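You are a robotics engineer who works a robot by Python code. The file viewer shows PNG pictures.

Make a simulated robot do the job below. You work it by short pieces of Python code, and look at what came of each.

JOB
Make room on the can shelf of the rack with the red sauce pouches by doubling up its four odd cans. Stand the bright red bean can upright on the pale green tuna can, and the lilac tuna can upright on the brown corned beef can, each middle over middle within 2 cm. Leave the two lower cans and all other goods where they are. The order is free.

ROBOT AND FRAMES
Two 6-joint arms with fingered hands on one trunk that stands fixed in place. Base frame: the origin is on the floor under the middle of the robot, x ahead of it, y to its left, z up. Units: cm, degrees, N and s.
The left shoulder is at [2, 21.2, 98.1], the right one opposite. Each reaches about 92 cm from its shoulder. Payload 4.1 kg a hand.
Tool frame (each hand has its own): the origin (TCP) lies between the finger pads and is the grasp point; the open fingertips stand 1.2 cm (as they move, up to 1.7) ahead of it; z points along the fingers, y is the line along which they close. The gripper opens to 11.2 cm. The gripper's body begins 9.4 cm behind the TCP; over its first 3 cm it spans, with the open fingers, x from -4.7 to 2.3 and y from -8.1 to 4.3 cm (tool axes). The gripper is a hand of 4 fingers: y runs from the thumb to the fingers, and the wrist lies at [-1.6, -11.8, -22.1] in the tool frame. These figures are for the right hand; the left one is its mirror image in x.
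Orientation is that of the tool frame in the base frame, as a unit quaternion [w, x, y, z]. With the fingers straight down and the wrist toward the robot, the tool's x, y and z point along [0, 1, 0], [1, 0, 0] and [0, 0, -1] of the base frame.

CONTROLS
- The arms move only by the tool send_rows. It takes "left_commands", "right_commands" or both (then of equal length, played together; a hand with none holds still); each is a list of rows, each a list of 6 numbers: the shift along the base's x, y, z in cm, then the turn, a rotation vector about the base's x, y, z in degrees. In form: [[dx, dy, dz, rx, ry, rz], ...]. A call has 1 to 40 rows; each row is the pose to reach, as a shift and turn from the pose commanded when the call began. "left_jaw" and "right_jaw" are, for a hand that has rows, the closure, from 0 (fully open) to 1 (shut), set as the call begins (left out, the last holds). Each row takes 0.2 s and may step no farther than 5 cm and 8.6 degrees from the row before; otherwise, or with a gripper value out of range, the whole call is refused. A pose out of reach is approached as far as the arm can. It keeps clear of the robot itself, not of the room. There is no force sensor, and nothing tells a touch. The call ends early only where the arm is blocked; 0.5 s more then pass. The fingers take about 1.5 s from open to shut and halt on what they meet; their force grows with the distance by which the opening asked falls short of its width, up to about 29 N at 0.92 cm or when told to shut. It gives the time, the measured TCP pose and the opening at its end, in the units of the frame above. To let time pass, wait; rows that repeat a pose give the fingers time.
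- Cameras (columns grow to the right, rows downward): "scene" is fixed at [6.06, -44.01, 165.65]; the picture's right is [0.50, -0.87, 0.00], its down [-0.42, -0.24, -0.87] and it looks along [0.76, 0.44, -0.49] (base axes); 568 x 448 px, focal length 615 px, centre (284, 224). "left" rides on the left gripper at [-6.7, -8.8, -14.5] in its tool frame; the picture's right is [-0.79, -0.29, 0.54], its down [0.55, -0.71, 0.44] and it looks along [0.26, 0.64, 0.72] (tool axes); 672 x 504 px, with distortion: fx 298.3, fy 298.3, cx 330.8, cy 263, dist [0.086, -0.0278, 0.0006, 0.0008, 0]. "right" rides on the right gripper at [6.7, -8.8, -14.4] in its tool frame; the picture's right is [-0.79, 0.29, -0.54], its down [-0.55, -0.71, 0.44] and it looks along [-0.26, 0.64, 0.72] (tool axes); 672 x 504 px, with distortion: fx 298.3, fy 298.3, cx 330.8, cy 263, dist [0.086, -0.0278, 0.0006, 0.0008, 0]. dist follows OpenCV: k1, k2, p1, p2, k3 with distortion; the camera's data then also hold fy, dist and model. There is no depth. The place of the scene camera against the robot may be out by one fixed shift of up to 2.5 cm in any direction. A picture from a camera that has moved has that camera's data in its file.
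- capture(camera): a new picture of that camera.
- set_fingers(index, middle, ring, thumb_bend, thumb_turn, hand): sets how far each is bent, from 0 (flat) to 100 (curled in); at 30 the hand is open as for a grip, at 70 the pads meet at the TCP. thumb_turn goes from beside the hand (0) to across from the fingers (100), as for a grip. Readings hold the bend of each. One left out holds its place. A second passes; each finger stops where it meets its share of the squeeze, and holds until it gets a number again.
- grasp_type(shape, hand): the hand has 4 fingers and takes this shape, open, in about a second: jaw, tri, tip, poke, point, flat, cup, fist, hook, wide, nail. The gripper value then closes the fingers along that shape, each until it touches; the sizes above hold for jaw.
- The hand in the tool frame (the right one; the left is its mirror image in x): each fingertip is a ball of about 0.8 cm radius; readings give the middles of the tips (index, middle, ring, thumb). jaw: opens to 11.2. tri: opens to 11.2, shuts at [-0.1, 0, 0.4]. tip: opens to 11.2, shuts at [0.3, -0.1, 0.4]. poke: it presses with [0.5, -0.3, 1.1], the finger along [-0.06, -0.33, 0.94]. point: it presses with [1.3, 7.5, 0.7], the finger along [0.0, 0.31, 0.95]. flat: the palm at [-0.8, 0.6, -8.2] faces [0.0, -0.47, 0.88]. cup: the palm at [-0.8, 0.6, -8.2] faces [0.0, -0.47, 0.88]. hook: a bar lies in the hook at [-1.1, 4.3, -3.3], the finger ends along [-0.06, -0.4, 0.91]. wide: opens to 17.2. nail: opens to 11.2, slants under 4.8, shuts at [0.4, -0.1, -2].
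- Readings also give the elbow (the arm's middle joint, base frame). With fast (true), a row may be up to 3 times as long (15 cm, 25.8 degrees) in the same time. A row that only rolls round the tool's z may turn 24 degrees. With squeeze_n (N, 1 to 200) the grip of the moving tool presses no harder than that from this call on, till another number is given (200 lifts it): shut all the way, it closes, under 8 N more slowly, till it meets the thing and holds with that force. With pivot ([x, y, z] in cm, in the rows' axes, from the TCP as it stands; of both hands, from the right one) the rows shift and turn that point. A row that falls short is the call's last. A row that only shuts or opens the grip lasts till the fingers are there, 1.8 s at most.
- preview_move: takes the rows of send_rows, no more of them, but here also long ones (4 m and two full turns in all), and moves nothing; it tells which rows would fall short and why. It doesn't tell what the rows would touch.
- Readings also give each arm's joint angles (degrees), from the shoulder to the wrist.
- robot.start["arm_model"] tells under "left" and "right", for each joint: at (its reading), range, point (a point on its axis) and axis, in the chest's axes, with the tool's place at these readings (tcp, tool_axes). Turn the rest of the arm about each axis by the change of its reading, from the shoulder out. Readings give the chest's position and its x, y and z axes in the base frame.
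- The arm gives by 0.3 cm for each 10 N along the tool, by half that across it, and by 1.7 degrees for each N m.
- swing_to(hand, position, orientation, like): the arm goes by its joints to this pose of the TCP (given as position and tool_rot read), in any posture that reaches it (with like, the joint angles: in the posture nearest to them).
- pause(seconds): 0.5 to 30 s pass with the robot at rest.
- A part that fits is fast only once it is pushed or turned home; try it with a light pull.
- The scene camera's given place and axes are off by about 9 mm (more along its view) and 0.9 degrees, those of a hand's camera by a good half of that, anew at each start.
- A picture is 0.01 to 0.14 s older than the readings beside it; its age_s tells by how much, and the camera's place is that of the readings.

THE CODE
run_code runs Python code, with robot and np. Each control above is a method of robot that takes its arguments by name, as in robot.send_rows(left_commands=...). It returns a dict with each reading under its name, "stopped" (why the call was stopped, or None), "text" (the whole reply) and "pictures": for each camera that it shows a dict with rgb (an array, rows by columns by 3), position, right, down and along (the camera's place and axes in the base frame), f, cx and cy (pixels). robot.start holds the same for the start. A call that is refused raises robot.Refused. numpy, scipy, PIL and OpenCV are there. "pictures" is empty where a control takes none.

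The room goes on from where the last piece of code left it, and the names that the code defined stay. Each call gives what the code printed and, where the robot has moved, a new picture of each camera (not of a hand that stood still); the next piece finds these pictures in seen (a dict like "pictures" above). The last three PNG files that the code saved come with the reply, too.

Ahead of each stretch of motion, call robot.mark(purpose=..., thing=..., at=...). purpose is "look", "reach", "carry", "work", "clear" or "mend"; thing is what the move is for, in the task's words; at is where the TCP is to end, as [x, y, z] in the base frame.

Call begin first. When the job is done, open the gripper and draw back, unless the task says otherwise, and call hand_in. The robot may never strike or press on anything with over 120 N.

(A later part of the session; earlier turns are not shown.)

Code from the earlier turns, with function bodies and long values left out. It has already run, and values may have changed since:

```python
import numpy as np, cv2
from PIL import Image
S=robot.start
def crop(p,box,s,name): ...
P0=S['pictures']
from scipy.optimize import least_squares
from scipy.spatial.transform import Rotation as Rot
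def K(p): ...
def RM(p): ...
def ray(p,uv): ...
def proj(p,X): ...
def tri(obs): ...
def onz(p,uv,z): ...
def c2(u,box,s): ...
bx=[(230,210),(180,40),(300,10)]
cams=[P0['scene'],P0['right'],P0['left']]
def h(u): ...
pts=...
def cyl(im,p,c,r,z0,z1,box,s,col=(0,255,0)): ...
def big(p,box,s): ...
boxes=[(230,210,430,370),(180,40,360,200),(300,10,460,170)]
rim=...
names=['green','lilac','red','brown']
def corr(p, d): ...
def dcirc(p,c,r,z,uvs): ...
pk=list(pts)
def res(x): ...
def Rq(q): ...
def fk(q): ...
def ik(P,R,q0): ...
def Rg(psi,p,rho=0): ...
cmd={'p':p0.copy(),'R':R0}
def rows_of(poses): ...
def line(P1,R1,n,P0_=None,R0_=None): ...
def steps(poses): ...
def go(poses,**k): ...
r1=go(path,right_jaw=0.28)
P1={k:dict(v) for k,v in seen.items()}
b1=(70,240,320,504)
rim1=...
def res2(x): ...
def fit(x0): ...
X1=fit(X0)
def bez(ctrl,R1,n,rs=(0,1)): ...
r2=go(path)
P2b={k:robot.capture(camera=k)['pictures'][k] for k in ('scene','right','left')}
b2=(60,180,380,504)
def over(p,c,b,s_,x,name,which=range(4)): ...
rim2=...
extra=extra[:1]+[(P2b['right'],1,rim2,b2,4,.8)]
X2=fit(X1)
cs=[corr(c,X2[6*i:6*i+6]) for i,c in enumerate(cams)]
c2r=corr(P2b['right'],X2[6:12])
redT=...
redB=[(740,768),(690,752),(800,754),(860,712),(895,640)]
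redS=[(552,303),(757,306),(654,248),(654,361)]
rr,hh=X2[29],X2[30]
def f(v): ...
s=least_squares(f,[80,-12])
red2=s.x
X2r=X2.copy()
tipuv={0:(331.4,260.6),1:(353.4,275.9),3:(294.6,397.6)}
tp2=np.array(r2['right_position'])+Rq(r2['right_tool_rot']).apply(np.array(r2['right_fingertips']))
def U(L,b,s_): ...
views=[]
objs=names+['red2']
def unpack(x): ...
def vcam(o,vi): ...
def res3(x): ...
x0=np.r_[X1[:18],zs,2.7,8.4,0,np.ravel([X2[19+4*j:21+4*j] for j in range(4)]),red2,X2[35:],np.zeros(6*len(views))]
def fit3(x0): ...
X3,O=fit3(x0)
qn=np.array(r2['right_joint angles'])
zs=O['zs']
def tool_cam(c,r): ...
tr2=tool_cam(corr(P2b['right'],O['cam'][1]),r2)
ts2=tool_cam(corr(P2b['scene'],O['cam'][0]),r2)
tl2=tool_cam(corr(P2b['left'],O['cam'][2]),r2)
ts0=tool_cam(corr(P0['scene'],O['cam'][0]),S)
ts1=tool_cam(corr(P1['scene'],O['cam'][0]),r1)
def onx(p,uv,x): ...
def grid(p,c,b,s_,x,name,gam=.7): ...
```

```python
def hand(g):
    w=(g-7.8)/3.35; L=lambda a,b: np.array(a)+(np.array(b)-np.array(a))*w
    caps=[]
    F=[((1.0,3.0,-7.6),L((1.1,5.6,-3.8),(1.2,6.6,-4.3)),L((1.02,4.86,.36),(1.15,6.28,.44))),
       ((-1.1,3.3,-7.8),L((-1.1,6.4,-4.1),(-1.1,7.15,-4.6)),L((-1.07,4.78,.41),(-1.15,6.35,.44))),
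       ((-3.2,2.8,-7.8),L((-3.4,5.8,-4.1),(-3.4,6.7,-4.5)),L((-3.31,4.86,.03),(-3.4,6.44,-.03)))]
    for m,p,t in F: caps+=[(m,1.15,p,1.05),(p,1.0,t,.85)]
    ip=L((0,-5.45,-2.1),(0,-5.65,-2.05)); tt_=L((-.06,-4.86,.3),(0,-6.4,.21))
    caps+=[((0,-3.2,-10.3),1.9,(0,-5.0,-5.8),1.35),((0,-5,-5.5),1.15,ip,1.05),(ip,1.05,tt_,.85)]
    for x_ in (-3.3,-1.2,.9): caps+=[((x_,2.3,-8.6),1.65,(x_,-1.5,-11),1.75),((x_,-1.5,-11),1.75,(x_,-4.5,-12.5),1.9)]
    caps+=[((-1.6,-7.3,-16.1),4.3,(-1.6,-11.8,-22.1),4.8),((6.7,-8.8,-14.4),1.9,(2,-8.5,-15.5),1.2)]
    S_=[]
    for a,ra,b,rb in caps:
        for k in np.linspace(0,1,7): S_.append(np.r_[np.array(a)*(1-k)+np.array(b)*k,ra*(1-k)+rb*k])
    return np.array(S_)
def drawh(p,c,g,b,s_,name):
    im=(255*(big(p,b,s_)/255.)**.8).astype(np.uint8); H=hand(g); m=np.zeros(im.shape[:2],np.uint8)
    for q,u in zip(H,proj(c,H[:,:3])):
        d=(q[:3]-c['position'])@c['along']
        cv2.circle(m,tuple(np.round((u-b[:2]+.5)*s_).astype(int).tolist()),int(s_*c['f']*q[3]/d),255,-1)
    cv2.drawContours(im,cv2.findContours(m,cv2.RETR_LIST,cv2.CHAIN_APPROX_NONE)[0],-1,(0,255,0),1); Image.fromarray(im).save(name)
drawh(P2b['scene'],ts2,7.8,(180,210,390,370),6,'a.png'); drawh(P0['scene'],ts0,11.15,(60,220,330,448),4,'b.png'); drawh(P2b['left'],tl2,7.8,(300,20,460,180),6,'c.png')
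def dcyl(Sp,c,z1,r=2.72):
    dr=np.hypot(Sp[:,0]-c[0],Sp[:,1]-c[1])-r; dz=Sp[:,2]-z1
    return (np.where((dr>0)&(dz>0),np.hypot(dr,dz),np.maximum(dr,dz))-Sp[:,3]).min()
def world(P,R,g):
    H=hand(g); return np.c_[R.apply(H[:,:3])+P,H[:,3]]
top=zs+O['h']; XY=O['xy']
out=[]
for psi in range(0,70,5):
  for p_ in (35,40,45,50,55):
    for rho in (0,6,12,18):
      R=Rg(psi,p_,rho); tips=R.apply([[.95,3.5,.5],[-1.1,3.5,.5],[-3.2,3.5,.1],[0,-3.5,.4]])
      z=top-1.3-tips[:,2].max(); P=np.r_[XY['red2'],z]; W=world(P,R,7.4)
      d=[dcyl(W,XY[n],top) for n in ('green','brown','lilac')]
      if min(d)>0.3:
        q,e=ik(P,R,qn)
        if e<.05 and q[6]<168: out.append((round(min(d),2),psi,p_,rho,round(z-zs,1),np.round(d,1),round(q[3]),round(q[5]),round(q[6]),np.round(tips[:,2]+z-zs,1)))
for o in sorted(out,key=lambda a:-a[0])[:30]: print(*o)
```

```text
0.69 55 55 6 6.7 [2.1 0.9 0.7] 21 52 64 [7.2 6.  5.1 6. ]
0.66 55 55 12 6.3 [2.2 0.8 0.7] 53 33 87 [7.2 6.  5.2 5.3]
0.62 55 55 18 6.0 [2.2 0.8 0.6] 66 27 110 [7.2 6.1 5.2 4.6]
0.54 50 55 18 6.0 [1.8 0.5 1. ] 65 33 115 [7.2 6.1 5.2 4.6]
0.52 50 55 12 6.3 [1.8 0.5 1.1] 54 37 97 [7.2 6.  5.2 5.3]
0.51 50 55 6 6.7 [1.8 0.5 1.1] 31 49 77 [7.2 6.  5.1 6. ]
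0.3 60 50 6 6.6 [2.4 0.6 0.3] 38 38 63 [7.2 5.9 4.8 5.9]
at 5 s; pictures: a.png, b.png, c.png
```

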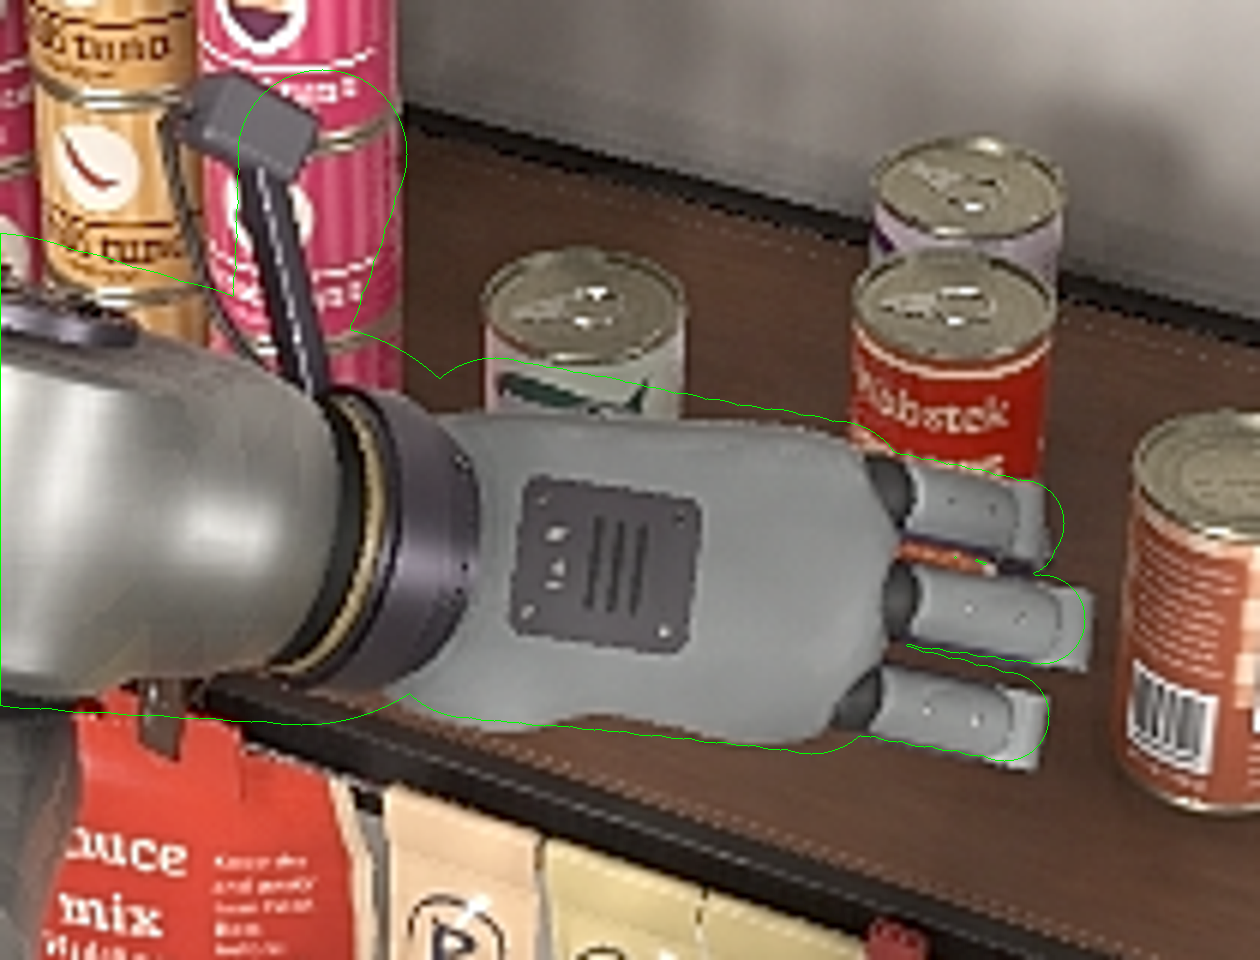

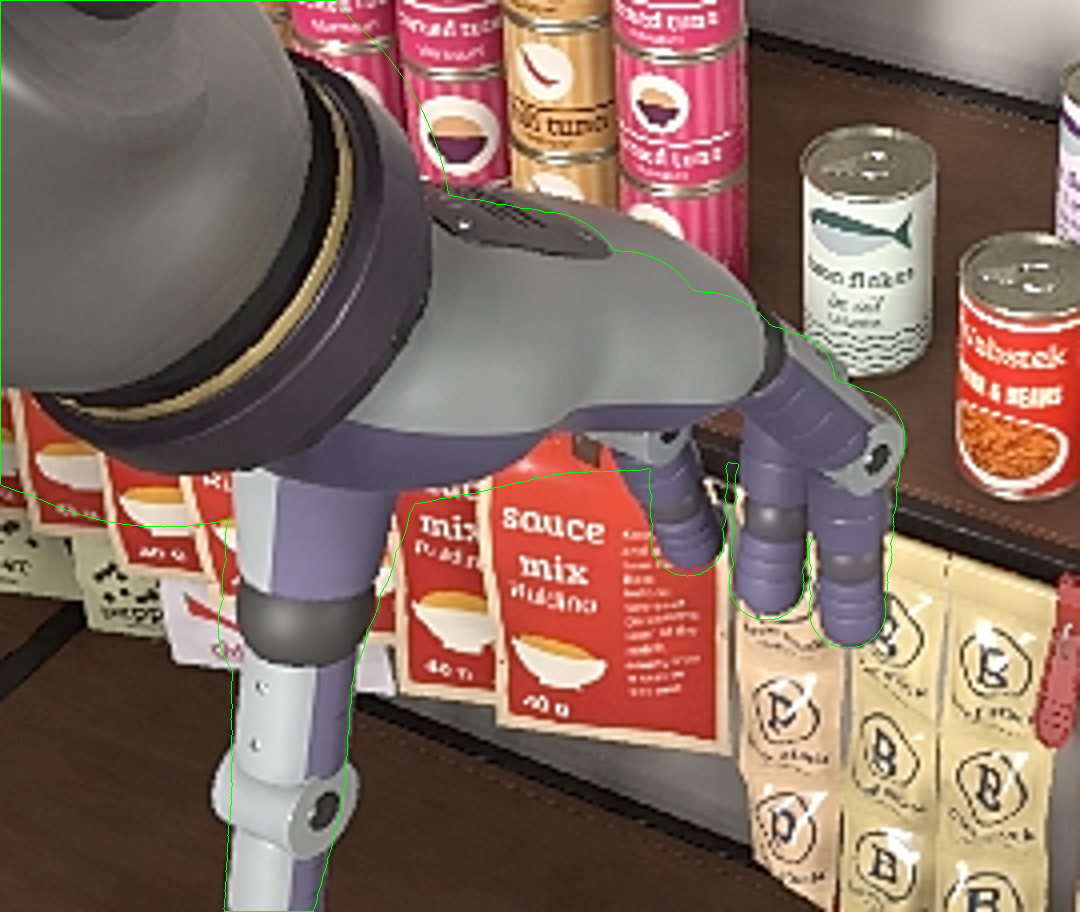

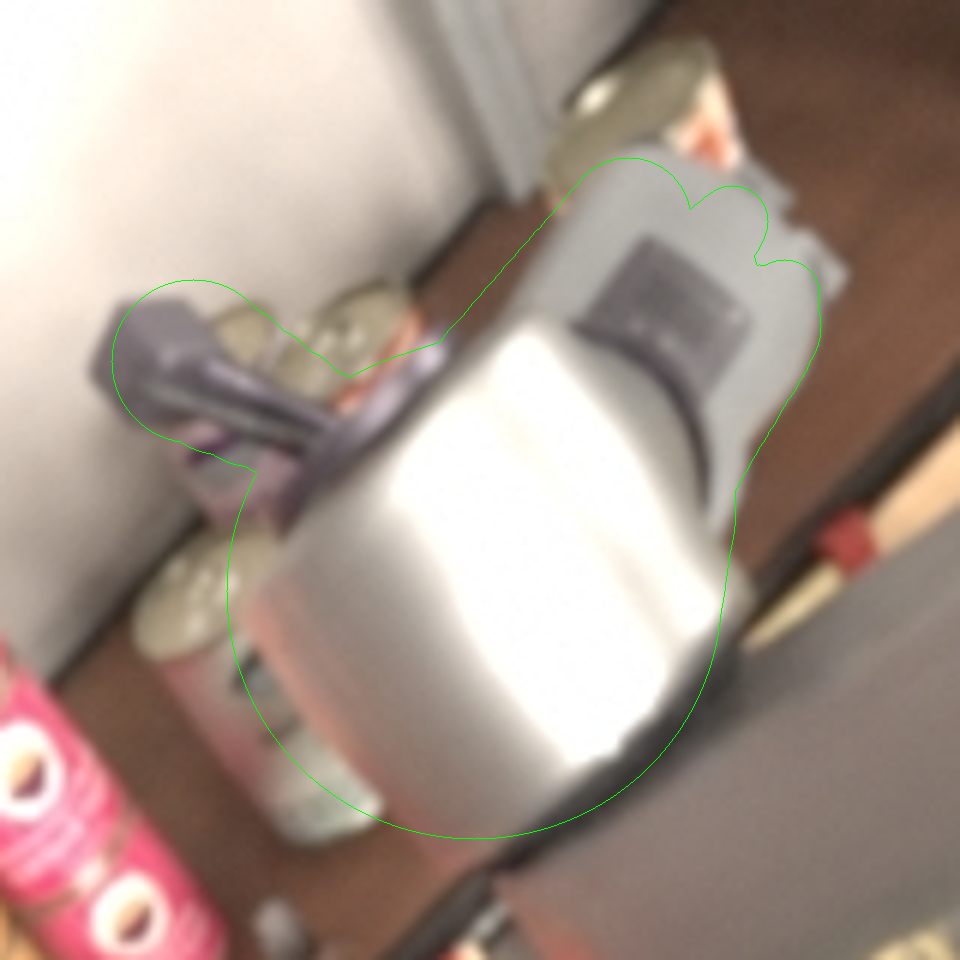

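```python
pink=[((74.9,3.9),123.6,2.85),((74.2,6.3),137,3.6),((74.6,9.8),123.6,2.85)]
out=[]
qs=np.array([-20,35,0,55,-80,35,95.])
for psi in range(45,75,5):
  for p_ in (50,55,60,65):
    for rho in (8,12,16,20):
      R=Rg(psi,p_,rho); tips=R.apply([[.95,3.5,.5],[-1.1,3.5,.5],[-3.2,3.5,.1],[0,-3.5,.4]])
      z=top-1.3-tips[:,2].max(); a=np.radians(psi); fd=np.array([np.cos(a),np.sin(a),0]); ld=np.array([-np.sin(a),np.cos(a),0])
      P=np.r_[XY['red2'],z]+.2*fd+.15*ld; W=world(P,R,7.2)
      d=[dcyl(W,XY[n],top) for n in ('green','brown','lilac','red2')]
      if min(d[:3])>0.3:
        q,e=ik(P,R,qs); q2,e2=ik(np.r_[XY['green'],z+8.5+1.5],R,qs)
        if e<.05 and q[6]<168: out.append((round(min(d[0],d[1],d[2]+.4),2),psi,p_,rho,round(z-zs,1),np.round(d,1),np.round(q[[3,5,6]]),np.round(q2[[3,5,6]]),round(e2,1),np.round(tips[:,2]+z-zs,1),np.round(tips@fd+.2,1)))
for o in sorted(out,key=lambda a:-a[0])[:25]: print(*o)
print('lilac')
out=[]
for psi in range(15,75,5):
  for p_ in (25,30,35,40,45,50):
    for rho in (0,6,12,18):
      R=Rg(psi,p_,rho); tips=R.apply([[.95,3.5,.5],[-1.1,3.5,.5],[-3.2,3.5,.1],[0,-3.5,.4]])
      z=top-1.4-tips[:,2].max(); P=np.r_[XY['lilac'],z]; W=world(P,R,7.6)
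      d=[dcyl(W,XY['green'],top+8.5),dcyl(W,XY['brown'],top)]
      if min(d)>0.8:
        q,e=ik(P,R,qn)
        if e<.05 and q[6]<168 and q[3]>35: out.append((round(min(d),2),psi,p_,rho,round(z-zs,1),np.round(d,1),np.round(q[[3,4,5,6]]),np.round(tips[:,2]+z-zs,1)))
for o in sorted(out,key=lambda a:-a[0])[:30]: print(*o)
```

```text
1.19 50 60 12 6.4 [1.4 1.2 0.8 0.8] [40. 47. 84.] [24. 62. 79.] 1.1 [7.2 6.2 5.5 5.3] [ 1.3 -0.5 -2.5  0.4]
1.16 50 60 16 6.2 [1.4 1.2 0.8 0.6] [53. 41. 97.] [24. 61. 79.] 0.3 [7.2 6.2 5.5 4.9] [ 1.3 -0.5 -2.5  0.4]
1.15 50 65 16 6.3 [1.3 1.7 0.8 0.7] [38. 50. 84.] [24. 63. 78.] 1.4 [7.2 6.3 5.8 4.9] [ 1.3 -0.6 -2.7  0.4]
1.13 50 60 20 5.9 [1.4 1.2 0.7 0.5] [ 61.  38. 109.] [42. 55. 91.] 0.0 [7.2 6.2 5.6 4.4] [ 1.3 -0.5 -2.5  0.4]
1.12 50 65 20 6.0 [1.3 1.7 0.7 0.5] [51. 45. 97.] [24. 63. 79.] 0.6 [7.2 6.4 5.9 4.5] [ 1.3 -0.6 -2.7  0.4]
0.95 45 60 20 5.9 [1.  1.  1.1 0.5] [ 58.  44. 111.] [28. 62. 88.] 0.0 [7.2 6.2 5.6 4.4] [ 1.3 -0.5 -2.5  0.4]
0.9 45 60 16 6.2 [1.  0.9 1.1 0.6] [ 49.  46. 101.] [24. 64. 85.] 0.7 [7.2 6.2 5.5 4.9] [ 1.3 -0.5 -2.5  0.4]
0.86 45 65 20 6.0 [0.9 1.4 1.1 0.5] [46. 51. 98.] [25. 66. 85.] 1.1 [7.2 6.4 5.9 4.5] [ 1.3 -0.6 -2.7  0.4]
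0.85 45 60 12 6.4 [1.  0.8 1.2 0.8] [35. 52. 88.] [24. 64. 85.] 1.4 [7.2 6.2 5.5 5.3] [ 1.3 -0.5 -2.5  0.4]
0.83 55 55 8 6.6 [1.9 0.9 0.4 0.9] [39. 42. 74.] [22. 59. 73.] 0.8 [7.2 6.  5.1 5.7] [ 1.3 -0.4 -2.4  0.4]
0.81 55 55 12 6.3 [2.  0.9 0.4 0.7] [53. 34. 88.] [28. 56. 75.] 0.0 [7.2 6.  5.2 5.3] [ 1.3 -0.4 -2.4  0.4]
0.8 55 60 12 6.4 [1.9 1.5 0.4 0.8] [41. 43. 77.] [23. 60. 72.] 0.9 [7.2 6.2 5.5 5.3] [ 1.3 -0.5 -2.5  0.4]
0.79 55 55 16 6.1 [2.  0.9 0.4 0.6] [ 62.  29. 103.] [48. 46. 89.] 0.0 [7.2 6.  5.2 4.8] [ 1.3 -0.4 -2.4  0.4]
0.78 55 60 16 6.2 [1.9 1.5 0.4 0.6] [54. 36. 91.] [23. 59. 73.] 0.1 [7.2 6.2 5.5 4.9] [ 1.3 -0.5 -2.5  0.4]
0.77 55 55 20 5.9 [2.  0.9 0.4 0.4] [ 69.  26. 118.] [ 58.  41. 100.] 0.0 [7.2 6.1 5.2 4.3] [ 1.3 -0.4 -2.4  0.4]
0.77 55 65 16 6.3 [1.7 2.  0.4 0.7] [42. 45. 81.] [24. 61. 73.] 1.0 [7.2 6.3 5.8 4.9] [ 1.3 -0.6 -2.7  0.4]
0.75 55 60 20 5.9 [1.9 1.4 0.4 0.5] [ 63.  33. 105.] [47. 49. 89.] 0.0 [7.2 6.2 5.6 4.4] [ 1.3 -0.5 -2.5  0.4]
0.74 55 65 20 6.0 [1.7 2.  0.3 0.5] [55. 40. 94.] [24. 60. 73.] 0.2 [7.2 6.4 5.9 4.5] [ 1.3 -0.6 -2.7  0.4]
0.67 50 55 20 5.9 [1.5 0.7 0.7 0.4] [ 68.  32. 121.] [ 56.  47. 104.] 0.0 [7.2 6.1 5.2 4.3] [ 1.3 -0.4 -2.4  0.4]
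0.65 50 55 16 6.1 [1.5 0.6 0.8 0.6] [ 62.  34. 109.] [46. 51. 94.] 0.0 [7.2 6.  5.2 4.8] [ 1.3 -0.4 -2.4  0.4]
0.63 50 55 12 6.3 [1.6 0.6 0.8 0.7] [54. 37. 97.] [23. 60. 80.] 0.1 [7.2 6.  5.2 5.3] [ 1.3 -0.4 -2.4  0.4]
0.62 50 55 8 6.6 [1.6 0.6 0.8 0.9] [41. 44. 84.] [23. 61. 79.] 0.9 [7.2 6.  5.1 5.7] [ 1.3 -0.4 -2.4  0.4]
0.46 45 55 20 5.9 [1.1 0.5 1.1 0.4] [ 66.  38. 123.] [ 51.  53. 106.] 0.0 [7.2 6.1 5.2 4.3] [ 1.3 -0.4 -2.4  0.4]
0.41 45 55 16 6.1 [1.1 0.4 1.2 0.6] [ 60.  39. 113.] [40. 56. 96.] 0.0 [7.2 6.  5.2 4.8] [ 1.3 -0.4 -2.4  0.4]
0.37 45 55 12 6.3 [1.1 0.4 1.2 0.7] [ 52.  42. 103.] [24. 62. 86.] 0.3 [7.2 6.  5.2 5.3] [ 1.3 -0.4 -2.4  0.4]
lilac
1.1 35 30 0 6.5 [1.2 1.1] [ 45. -75.  30. 134.] [7.1 5.3 3.7 6.3]
1.01 35 25 0 6.4 [1.3 1. ] [ 56. -97.  24. 158.] [7.1 5.2 3.5 6.3]
0.82 45 35 6 6.2 [1.1 0.8] [ 41. -61.  26. 108.] [7.1 5.4 3.9 5.6]
at 5 s; pictures: none, as the robot has not moved
```

```python
def clear_path(poses,g,obst,p_start=None,sub=3):
    L=[p_start or (cmd['p'],cmd['R'])]+poses; out=[]
    for (a,ra),(b,rb) in zip(L,L[1:]):
        d=[]
        for k in np.arange(1,sub+1)/sub:
            W=world(a+(b-a)*k,Rot.from_rotvec((rb*ra.inv()).as_rotvec()*k)*ra,g)
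            d.append([dcyl(W,*o) for o in obst])
        out.append(np.min(d,0))
    return np.array(out)
def joints(poses,q):
    o=[]
    for P,R in poses:
        q,e=ik(P,R,q); o.append(np.r_[q[3:],e])
    return np.array(o)
psi,p_,rho=52,57,16
Rk=Rg(psi,p_,rho); tips=Rk.apply([[.95,3.5,.5],[-1.1,3.5,.5],[-3.2,3.5,.1],[0,-3.5,.4]])
a=np.radians(psi); fd=np.array([np.cos(a),np.sin(a),0]); ld=np.array([-np.sin(a),np.cos(a),0])
Pk=np.r_[XY['red2'],top-1.35-tips[:,2].max()]+.15*fd+.05*ld; print(Pk,Pk[2]-zs)
obst=[(XY[n],top) for n in ('green','brown','lilac','red2')]+pink[:2]
pathA=bez([[72.3,-13,117.5],Pk+[-2.6,-1.0,7.0],Pk],Rk,13,rs=(.15,.68))
print(steps(pathA))
print(np.c_[np.array([p for p,_ in pathA]),clear_path(pathA,7.3,obst),joints(pathA,qn)])
sv=dict(cmd); cmd.update(p=Pk,R=Rk)
Rpl=Rg(57,p_,rho); Ppl=np.r_[XY['green'],Pk[2]+O['h']]
pathB=bez([Pk+[-1,0,6],[75.5,-13,Ppl[2]+2.5],Ppl+[0,-3,1.3],Ppl+[0,0,1.2]],Rpl,10,rs=(.4,1))
print(np.c_[np.array([p for p,_ in pathB]),clear_path(pathB,5.4,obst[:3]+pink[:2]),joints(pathB,qs)])
cmd.update(sv)
print(robot.preview_move(right_commands=rows_of(pathA+pathB))['text'])
```

```text
[ 80.84 -12.19 110.91] 6.067233072510518
(np.float64(1.5663120416264695), np.float64(8.39107050498348))
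[[ 72.17 -13.   111.21   2.65   2.08  10.77   4.81   9.1    9.64  85.01
  -91.28  63.39 164.74   0.  ]
 [ 72.25 -13.   111.99   2.6    2.03  10.7    4.75   9.07   9.58  83.59
  -90.39  63.62 163.13   0.  ]
 [ 72.47 -13.01 113.01   2.48   1.97  10.5    4.58   9.03   9.47  81.58
  -89.38  63.52 160.48   0.  ]
 [ 72.95 -13.01 114.19   2.52   1.88   9.74   4.09   9.1    9.55  81.18
  -89.91  58.96 153.23   0.  ]
 [ 73.85 -13.01 115.3    2.58   1.26   8.77   3.78   9.29   9.73  78.86
  -89.04  53.5  143.63   0.  ]
 [ 75.23 -12.98 115.95   2.59   0.83   7.45   3.3    9.44   9.59  74.45
  -86.06  47.56 131.66   0.  ]
 [ 76.79 -12.9  115.79   2.38   0.88   5.79   2.43   9.61   9.38  68.95
  -80.72  41.87 117.89   0.  ]
 [ 78.12 -12.77 115.03   2.32   1.08   4.01   1.54   9.26   9.32  62.95
  -72.66  37.45 102.27   0.  ]
 [ 79.13 -12.63 114.01   2.23   1.55   2.68   0.81   8.39   8.87  59.89
  -70.45  36.44  98.42   0.  ]
 [ 79.85 -12.48 112.98   2.08   1.64   1.68   0.6    7.62   8.42  58.9
  -71.04  35.82  98.99   0.  ]
 [ 80.35 -12.35 112.07   1.94   1.5    1.06   0.56   7.1    8.1   58.71
  -72.04  35.18 100.07   0.  ]
 [ 80.66 -12.25 111.36   1.84   1.16   0.82   0.64   6.79   7.89  58.86
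  -73.06  34.64 101.19   0.  ]
 [ 80.84 -12.19 110.91   1.77   0.92   0.7    0.72   6.64   7.77  59.06
  -73.81  34.29 102.02   0.  ]]
[[ 80.69 -12.19 111.69   1.85   0.96   0.64   6.67   7.79  57.72 -71.88
   35.15  99.84   0.  ]
 [ 80.34 -12.21 113.     1.86   1.51   0.77   6.86   7.87  55.78 -69.08
   36.61  96.64   0.  ]
 [ 79.73 -12.19 114.72   1.95   2.12   1.59   7.4    8.05  53.75 -66.12
   38.57  93.2    0.  ]
 [ 78.82 -12.03 116.67   2.35   2.81   3.22   8.36   8.3   52.08 -63.62
   40.87  90.25   0.  ]
 [ 77.68 -11.42 118.62   3.     3.81   5.17   9.19   8.56  51.06 -61.21
   42.69  87.31   0.  ]
 [ 76.59  -9.99 120.08   4.05   5.48   6.74   8.06   8.55  50.4  -59.73
   44.25  85.6    0.  ]
 [ 75.99  -8.01 120.66   4.83   7.31   7.79   6.25   7.78  49.42 -59.18
   45.36  85.15   0.  ]
 [ 75.8   -6.2  120.7    5.13   8.93   8.14   4.57   6.06  47.91 -58.74
   46.09  84.79   0.  ]
 [ 75.77  -4.85 120.63   5.09  10.23   8.07   3.31   4.76  46.24 -58.24
   46.67  84.24   0.  ]
 [ 75.78  -4.05 120.58   5.08  11.17   8.07   2.57   3.99  44.92 -57.8
   47.1   83.72   0.  ]]
every row is in reach
right fingertips at the last pose, as now bent (base frame): [[80.1, -5.6, 122.1], [79.4, -7.3, 121.0], [78.6, -9.2, 120.2], [71.9, -1.4, 119.0]]
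at 5 s; pictures: scene
```

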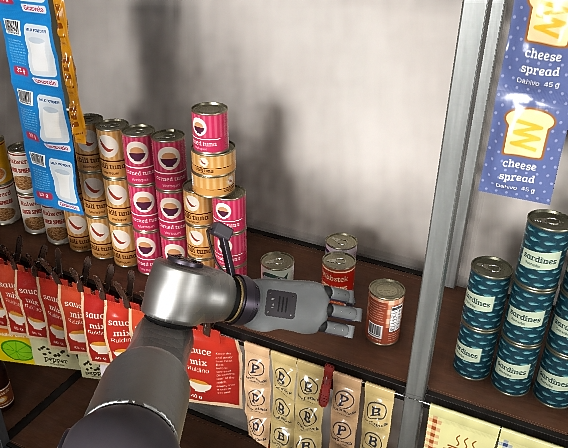

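```python
Ph=Pk+[-1.3,-.3,4.2]
pathA=bez([[72.2,-12.8,118.2],Ph+[-1.6,-.2,4.0],Ph],Rk,12,rs=(.12,.92))
print(steps(pathA))
ca=clear_path(pathA,7.4,obst); print(np.c_[np.array([p for p,_ in pathA]),ca])
pv=robot.preview_move(right_commands=rows_of(pathA+[(Pk,Rk)]))['text']; print(pv)
if 'fall short' not in pv and steps(pathA)[1]<8.58 and ca.min()>0.7:
    robot.mark(purpose='mend',thing='bright red bean can (reach again, at its new place)',at=list(map(float,Ph)))
    r3=go(pathA,right_jaw=0.32)
```

```text
(np.float64(1.4925966929019319), np.float64(5.979901957292401))
[[ 72.16 -12.99 111.2    2.63   2.05  10.78   4.83   9.07   9.63]
 [ 72.22 -12.97 111.98   2.57   2.04  10.73   4.77   9.03   9.58]
 [ 72.37 -12.94 113.01   2.59   2.01  10.37   4.46   9.06   9.62]
 [ 72.71 -12.9  114.23   2.66   2.07   9.85   4.18   9.14   9.75]
 [ 73.32 -12.85 115.5    2.71   1.82   9.26   4.11   9.23   9.87]
 [ 74.29 -12.79 116.63   2.85   1.65   8.58   4.2    9.28   9.74]
 [ 75.6  -12.73 117.34   3.02   1.87   7.72   4.03   9.32   9.39]
 [ 77.   -12.66 117.4    2.94   2.38   6.66   3.75   9.38   9.04]
 [ 78.16 -12.6  116.91   2.6    2.61   5.49   3.24   9.53   8.84]
 [ 78.92 -12.55 116.19   2.35   2.71   4.42   2.56   9.23   8.81]
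 [ 79.34 -12.51 115.54   2.16   2.78   3.68   2.03   8.76   8.67]
 [ 79.54 -12.49 115.11   2.08   2.65   3.25   1.72   8.46   8.56]]
every row is in reach
right fingertips at the last pose, as now bent (base frame): [[85.0, -14.2, 112.4], [84.2, -15.7, 111.3], [83.2, -17.6, 110.5], [77.2, -9.2, 109.3]]
t: 8.1
left_position: [30.41, 10.82, 128.79]
left_tool_rot: [0.0, 0.76, 0.65, 0.0]
left_finger_gap: 11.16
left_shape: jaw
left_bend: [30.0, 30.0, 30.0, 30.0, 97.0]
left_fingertips: [[-1.22, 6.23, 0.45], [1.16, 6.33, 0.39], [3.48, 6.38, 0.02], [0.08, -6.43, 0.25]]
left_joint angles: [-65.1, -2.3, 0.0, 87.2, -38.2, 89.3, 48.1]
left_elbow: [2.8, 32.47, 133.55]
right_position: [79.49, -12.6, 115.05]
right_tool_rot: [-0.003, 0.837, 0.451, 0.311]
right_finger_gap: 7.49
right_shape: jaw
right_bend: [43.0, 42.0, 43.0, 44.0, 99.0]
right_fingertips: [[1.01, 4.6, 0.42], [-1.07, 4.63, 0.42], [-3.37, 4.72, -0.02], [0.05, -4.65, 0.33]]
right_joint angles: [-20.4, 47.5, 0.0, 53.6, -65.5, 38.8, 92.4]
right_elbow: [30.01, -18.87, 122.52]
right joints allow a turn about the tool's z of: [10.0, -30.0]
chest position: [0.1, -0.14, 97.95]
chest axes: [[1.0, 0.0, 0.0], [0.0, 1.0, 0.0], [0.0, 0.0, 1.0]]
cmd [ 79.54 -12.49 115.11] err [-0.05 -0.11 -0.06] [-0.02  0.04 -0.13]
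at 8 s; pictures: scene, right
```

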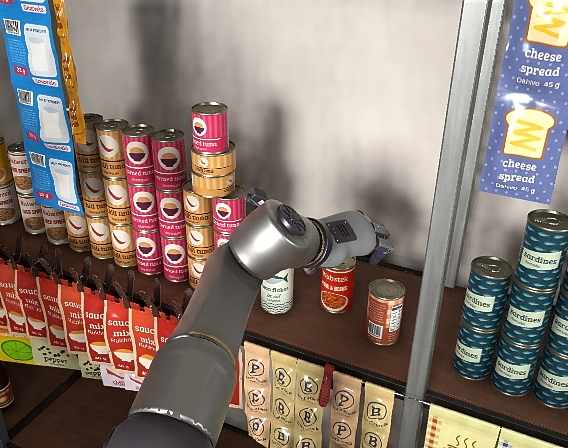

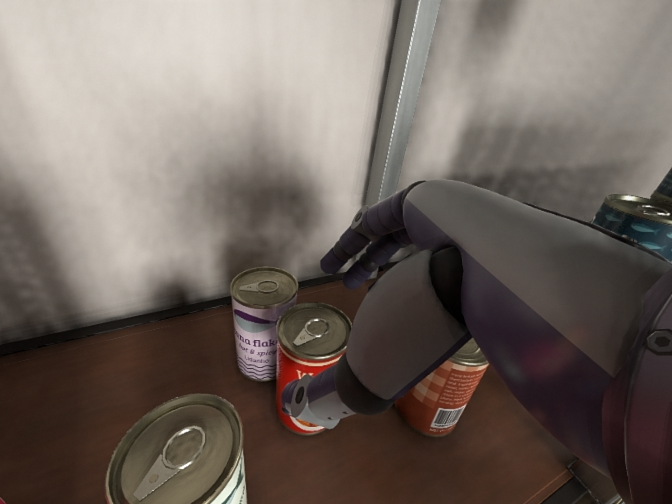

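```python
P3={k:dict(v) for k,v in seen.items()}
def over3(p,ci,b,s_,items,name):
    im=big(p,b,s_); c=corr(p,O['cam'][ci])
    for xy,z0 in items: cyl(im,c,xy,O['r'],z0,z0+O['h'],np.array(b),s_)
    Image.fromarray(im).save(name)
b3=(95,245,375,504)
it=[(XY[n],zs) for n in ('green','brown','lilac','red2')]
over3(P3['right'],1,b3,4,it,'a.png'); over3(P3['scene'],0,(230,190,430,360),6,it,'b.png'); crop(P3['right'],b3,4,'c.png')
```

```text
at 8 s; pictures: a.png, b.png, c.png
```

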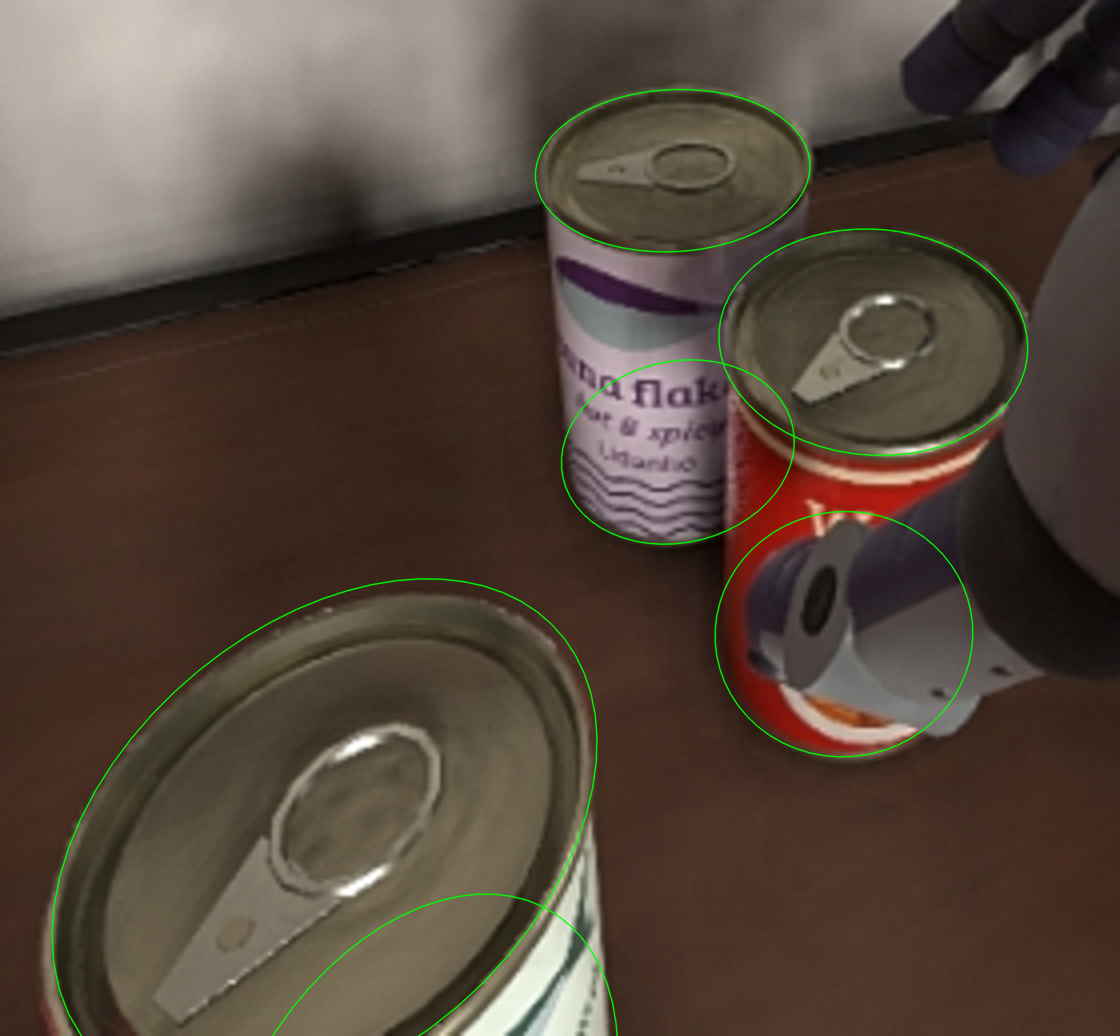

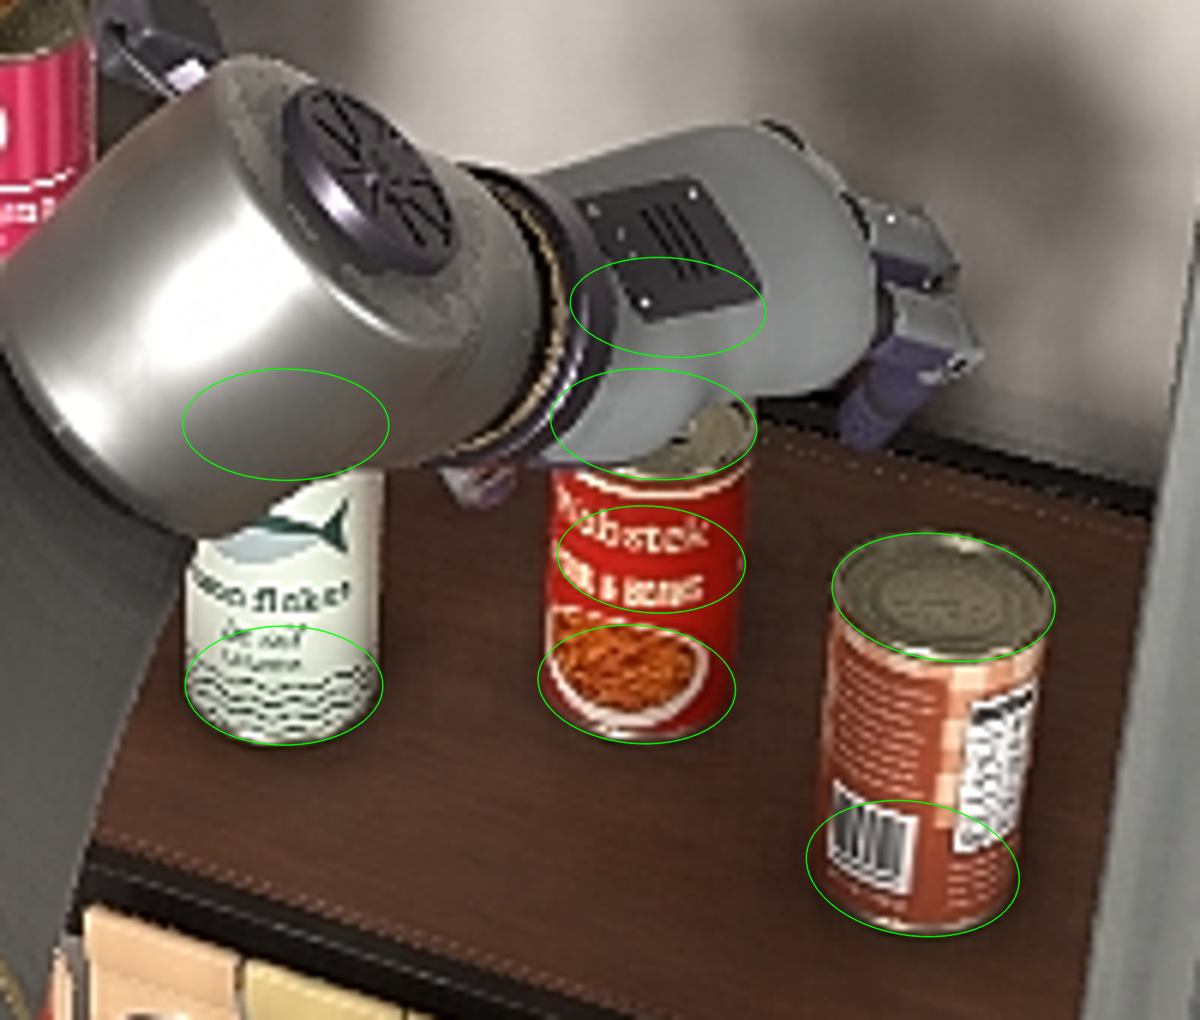

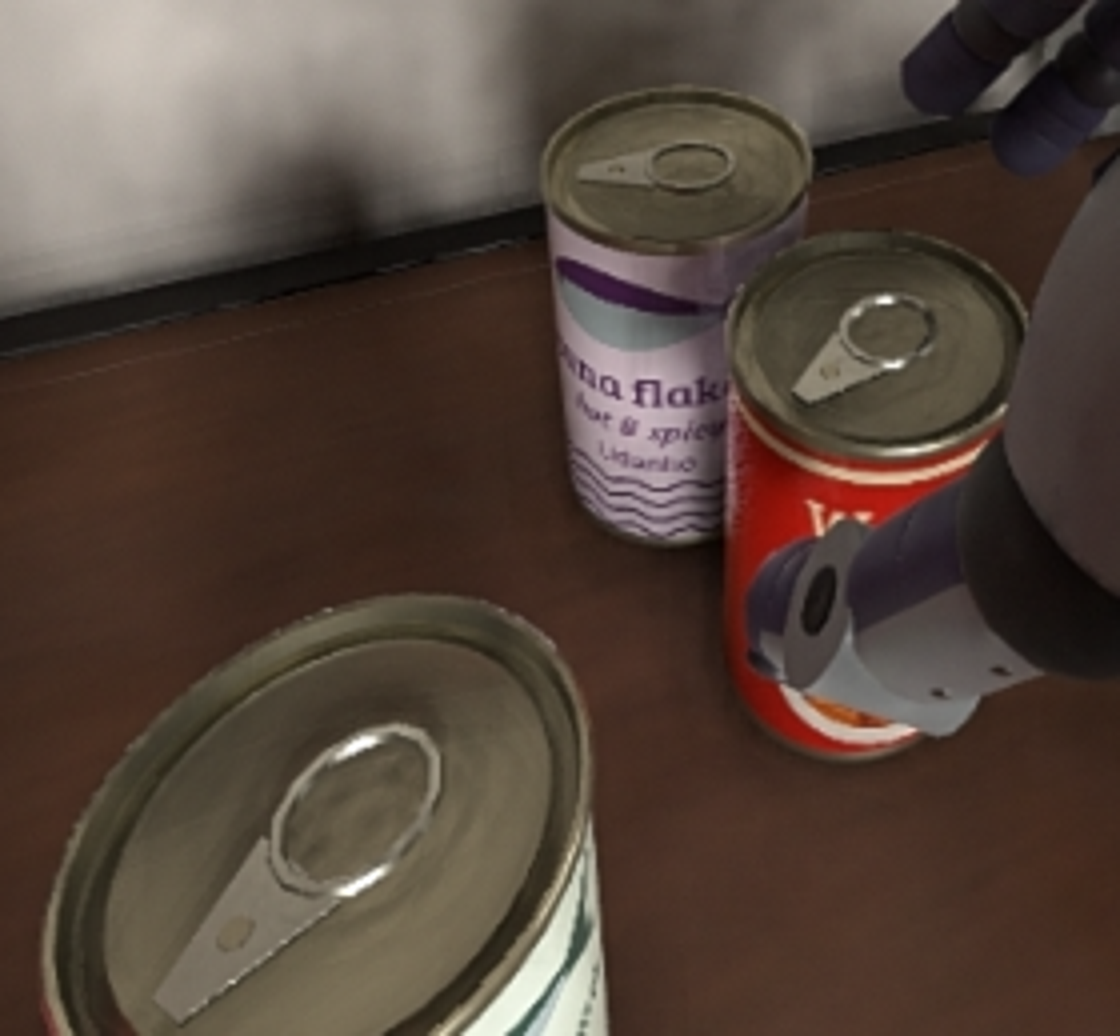

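```python
path=bez([Pk+[-.35,-.05,1.8],Pk],Rk,5)
print(np.c_[np.array([p for p,_ in path]),clear_path(path,7.45,obst)])
robot.mark(purpose='reach',thing='bright red bean can',at=list(map(float,Pk)))
r4=go(path)
```

```text
[[ 79.74 -12.43 114.59   2.01   2.51   2.75   1.35   8.11   8.43]
 [ 80.09 -12.35 113.62   1.92   2.24   1.87   0.87   7.55   8.2 ]
 [ 80.46 -12.26 112.46   1.83   1.87   1.04   0.8    7.02   7.98]
 [ 80.72 -12.21 111.46   1.78   1.29   0.77   0.79   6.73   7.83]
 [ 80.84 -12.19 110.91   1.76   0.93   0.71   0.78   6.64   7.77]]
t: 9.4
left_position: [30.41, 10.82, 128.79]
left_tool_rot: [0.0, 0.76, 0.65, 0.0]
left_finger_gap: 11.16
left_shape: jaw
left_bend: [30.0, 30.0, 30.0, 30.0, 97.0]
left_fingertips: [[-1.22, 6.23, 0.45], [1.16, 6.33, 0.39], [3.48, 6.38, 0.02], [0.08, -6.43, 0.25]]
left_joint angles: [-65.1, -2.3, 0.0, 87.2, -38.2, 89.3, 48.1]
left_elbow: [2.8, 32.47, 133.55]
right_position: [80.83, -12.11, 110.79]
right_tool_rot: [-0.003, 0.837, 0.45, 0.312]
right_finger_gap: 7.49
right_shape: jaw
right_bend: [43.0, 42.0, 43.0, 44.0, 99.0]
right_fingertips: [[1.01, 4.6, 0.42], [-1.07, 4.63, 0.42], [-3.37, 4.72, -0.02], [0.05, -4.65, 0.33]]
right_joint angles: [-18.1, 49.1, 0.0, 59.1, -74.1, 34.3, 102.4]
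right_elbow: [31.05, -19.73, 121.27]
right joints allow a turn about the tool's z of: [10.0, -70.0]
chest position: [0.1, -0.14, 97.95]
chest axes: [[1.0, 0.0, 0.0], [0.0, 1.0, 0.0], [0.0, 0.0, 1.0]]
cmd [ 80.84 -12.19 110.91] err [-0.01  0.08 -0.12] [ 0.07 -0.05 -0.23]
at 9 s; pictures: scene, right
```

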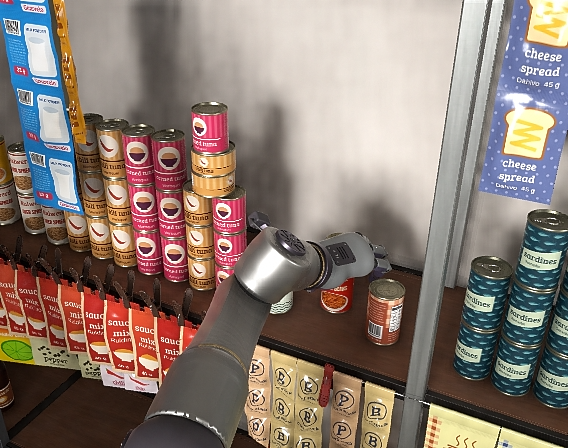

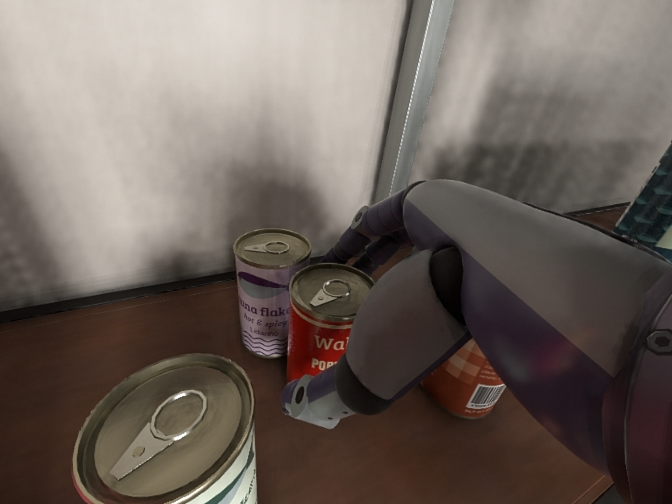

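```python
P4={k:dict(v) for k,v in seen.items()}
r5=go([(Pk,Rk)],right_jaw=1.0,squeeze_n=14)
P5={k:robot.capture(camera=k)['pictures'][k] for k in ('scene','right')}
b5=(200,195,440,445)
over3(P4['right'],1,b5,4,it,'a.png'); over3(P5['right'],1,b5,4,it,'b.png'); over3(P5['scene'],0,(230,190,430,360),6,it,'c.png')
```

```text
t: 10.9
left_position: [30.41, 10.82, 128.79]
left_tool_rot: [0.0, 0.76, 0.65, 0.0]
left_finger_gap: 11.16
left_shape: jaw
left_bend: [30.0, 30.0, 30.0, 30.0, 97.0]
left_fingertips: [[-1.22, 6.23, 0.45], [1.16, 6.33, 0.39], [3.48, 6.38, 0.02], [0.08, -6.43, 0.25]]
left_joint angles: [-65.1, -2.3, 0.0, 87.2, -38.2, 89.3, 48.1]
left_elbow: [2.8, 32.47, 133.55]
right_position: [80.82, -12.1, 110.83]
right_tool_rot: [-0.003, 0.837, 0.45, 0.312]
right_finger_gap: 5.11
right_shape: jaw
right_bend: [51.0, 54.0, 56.0, 51.0, 100.0]
right_fingertips: [[0.87, 3.39, 0.37], [-1.04, 3.08, 0.43], [-3.06, 2.82, -0.01], [0.01, -3.52, 0.29]]
right_joint angles: [-18.1, 49.1, 0.0, 59.0, -74.0, 34.3, 102.2]
right_elbow: [31.05, -19.73, 121.27]
right joints allow a turn about the tool's z of: [10.0, -70.0]
chest position: [0.1, -0.14, 97.95]
chest axes: [[1.0, 0.0, 0.0], [0.0, 1.0, 0.0], [0.0, 0.0, 1.0]]
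cmd [ 80.84 -12.19 110.91] err [-0.02  0.09 -0.08] [ 0.07 -0.05 -0.23]
at 11 s; pictures: scene, right, a.png, b.png, c.png
```

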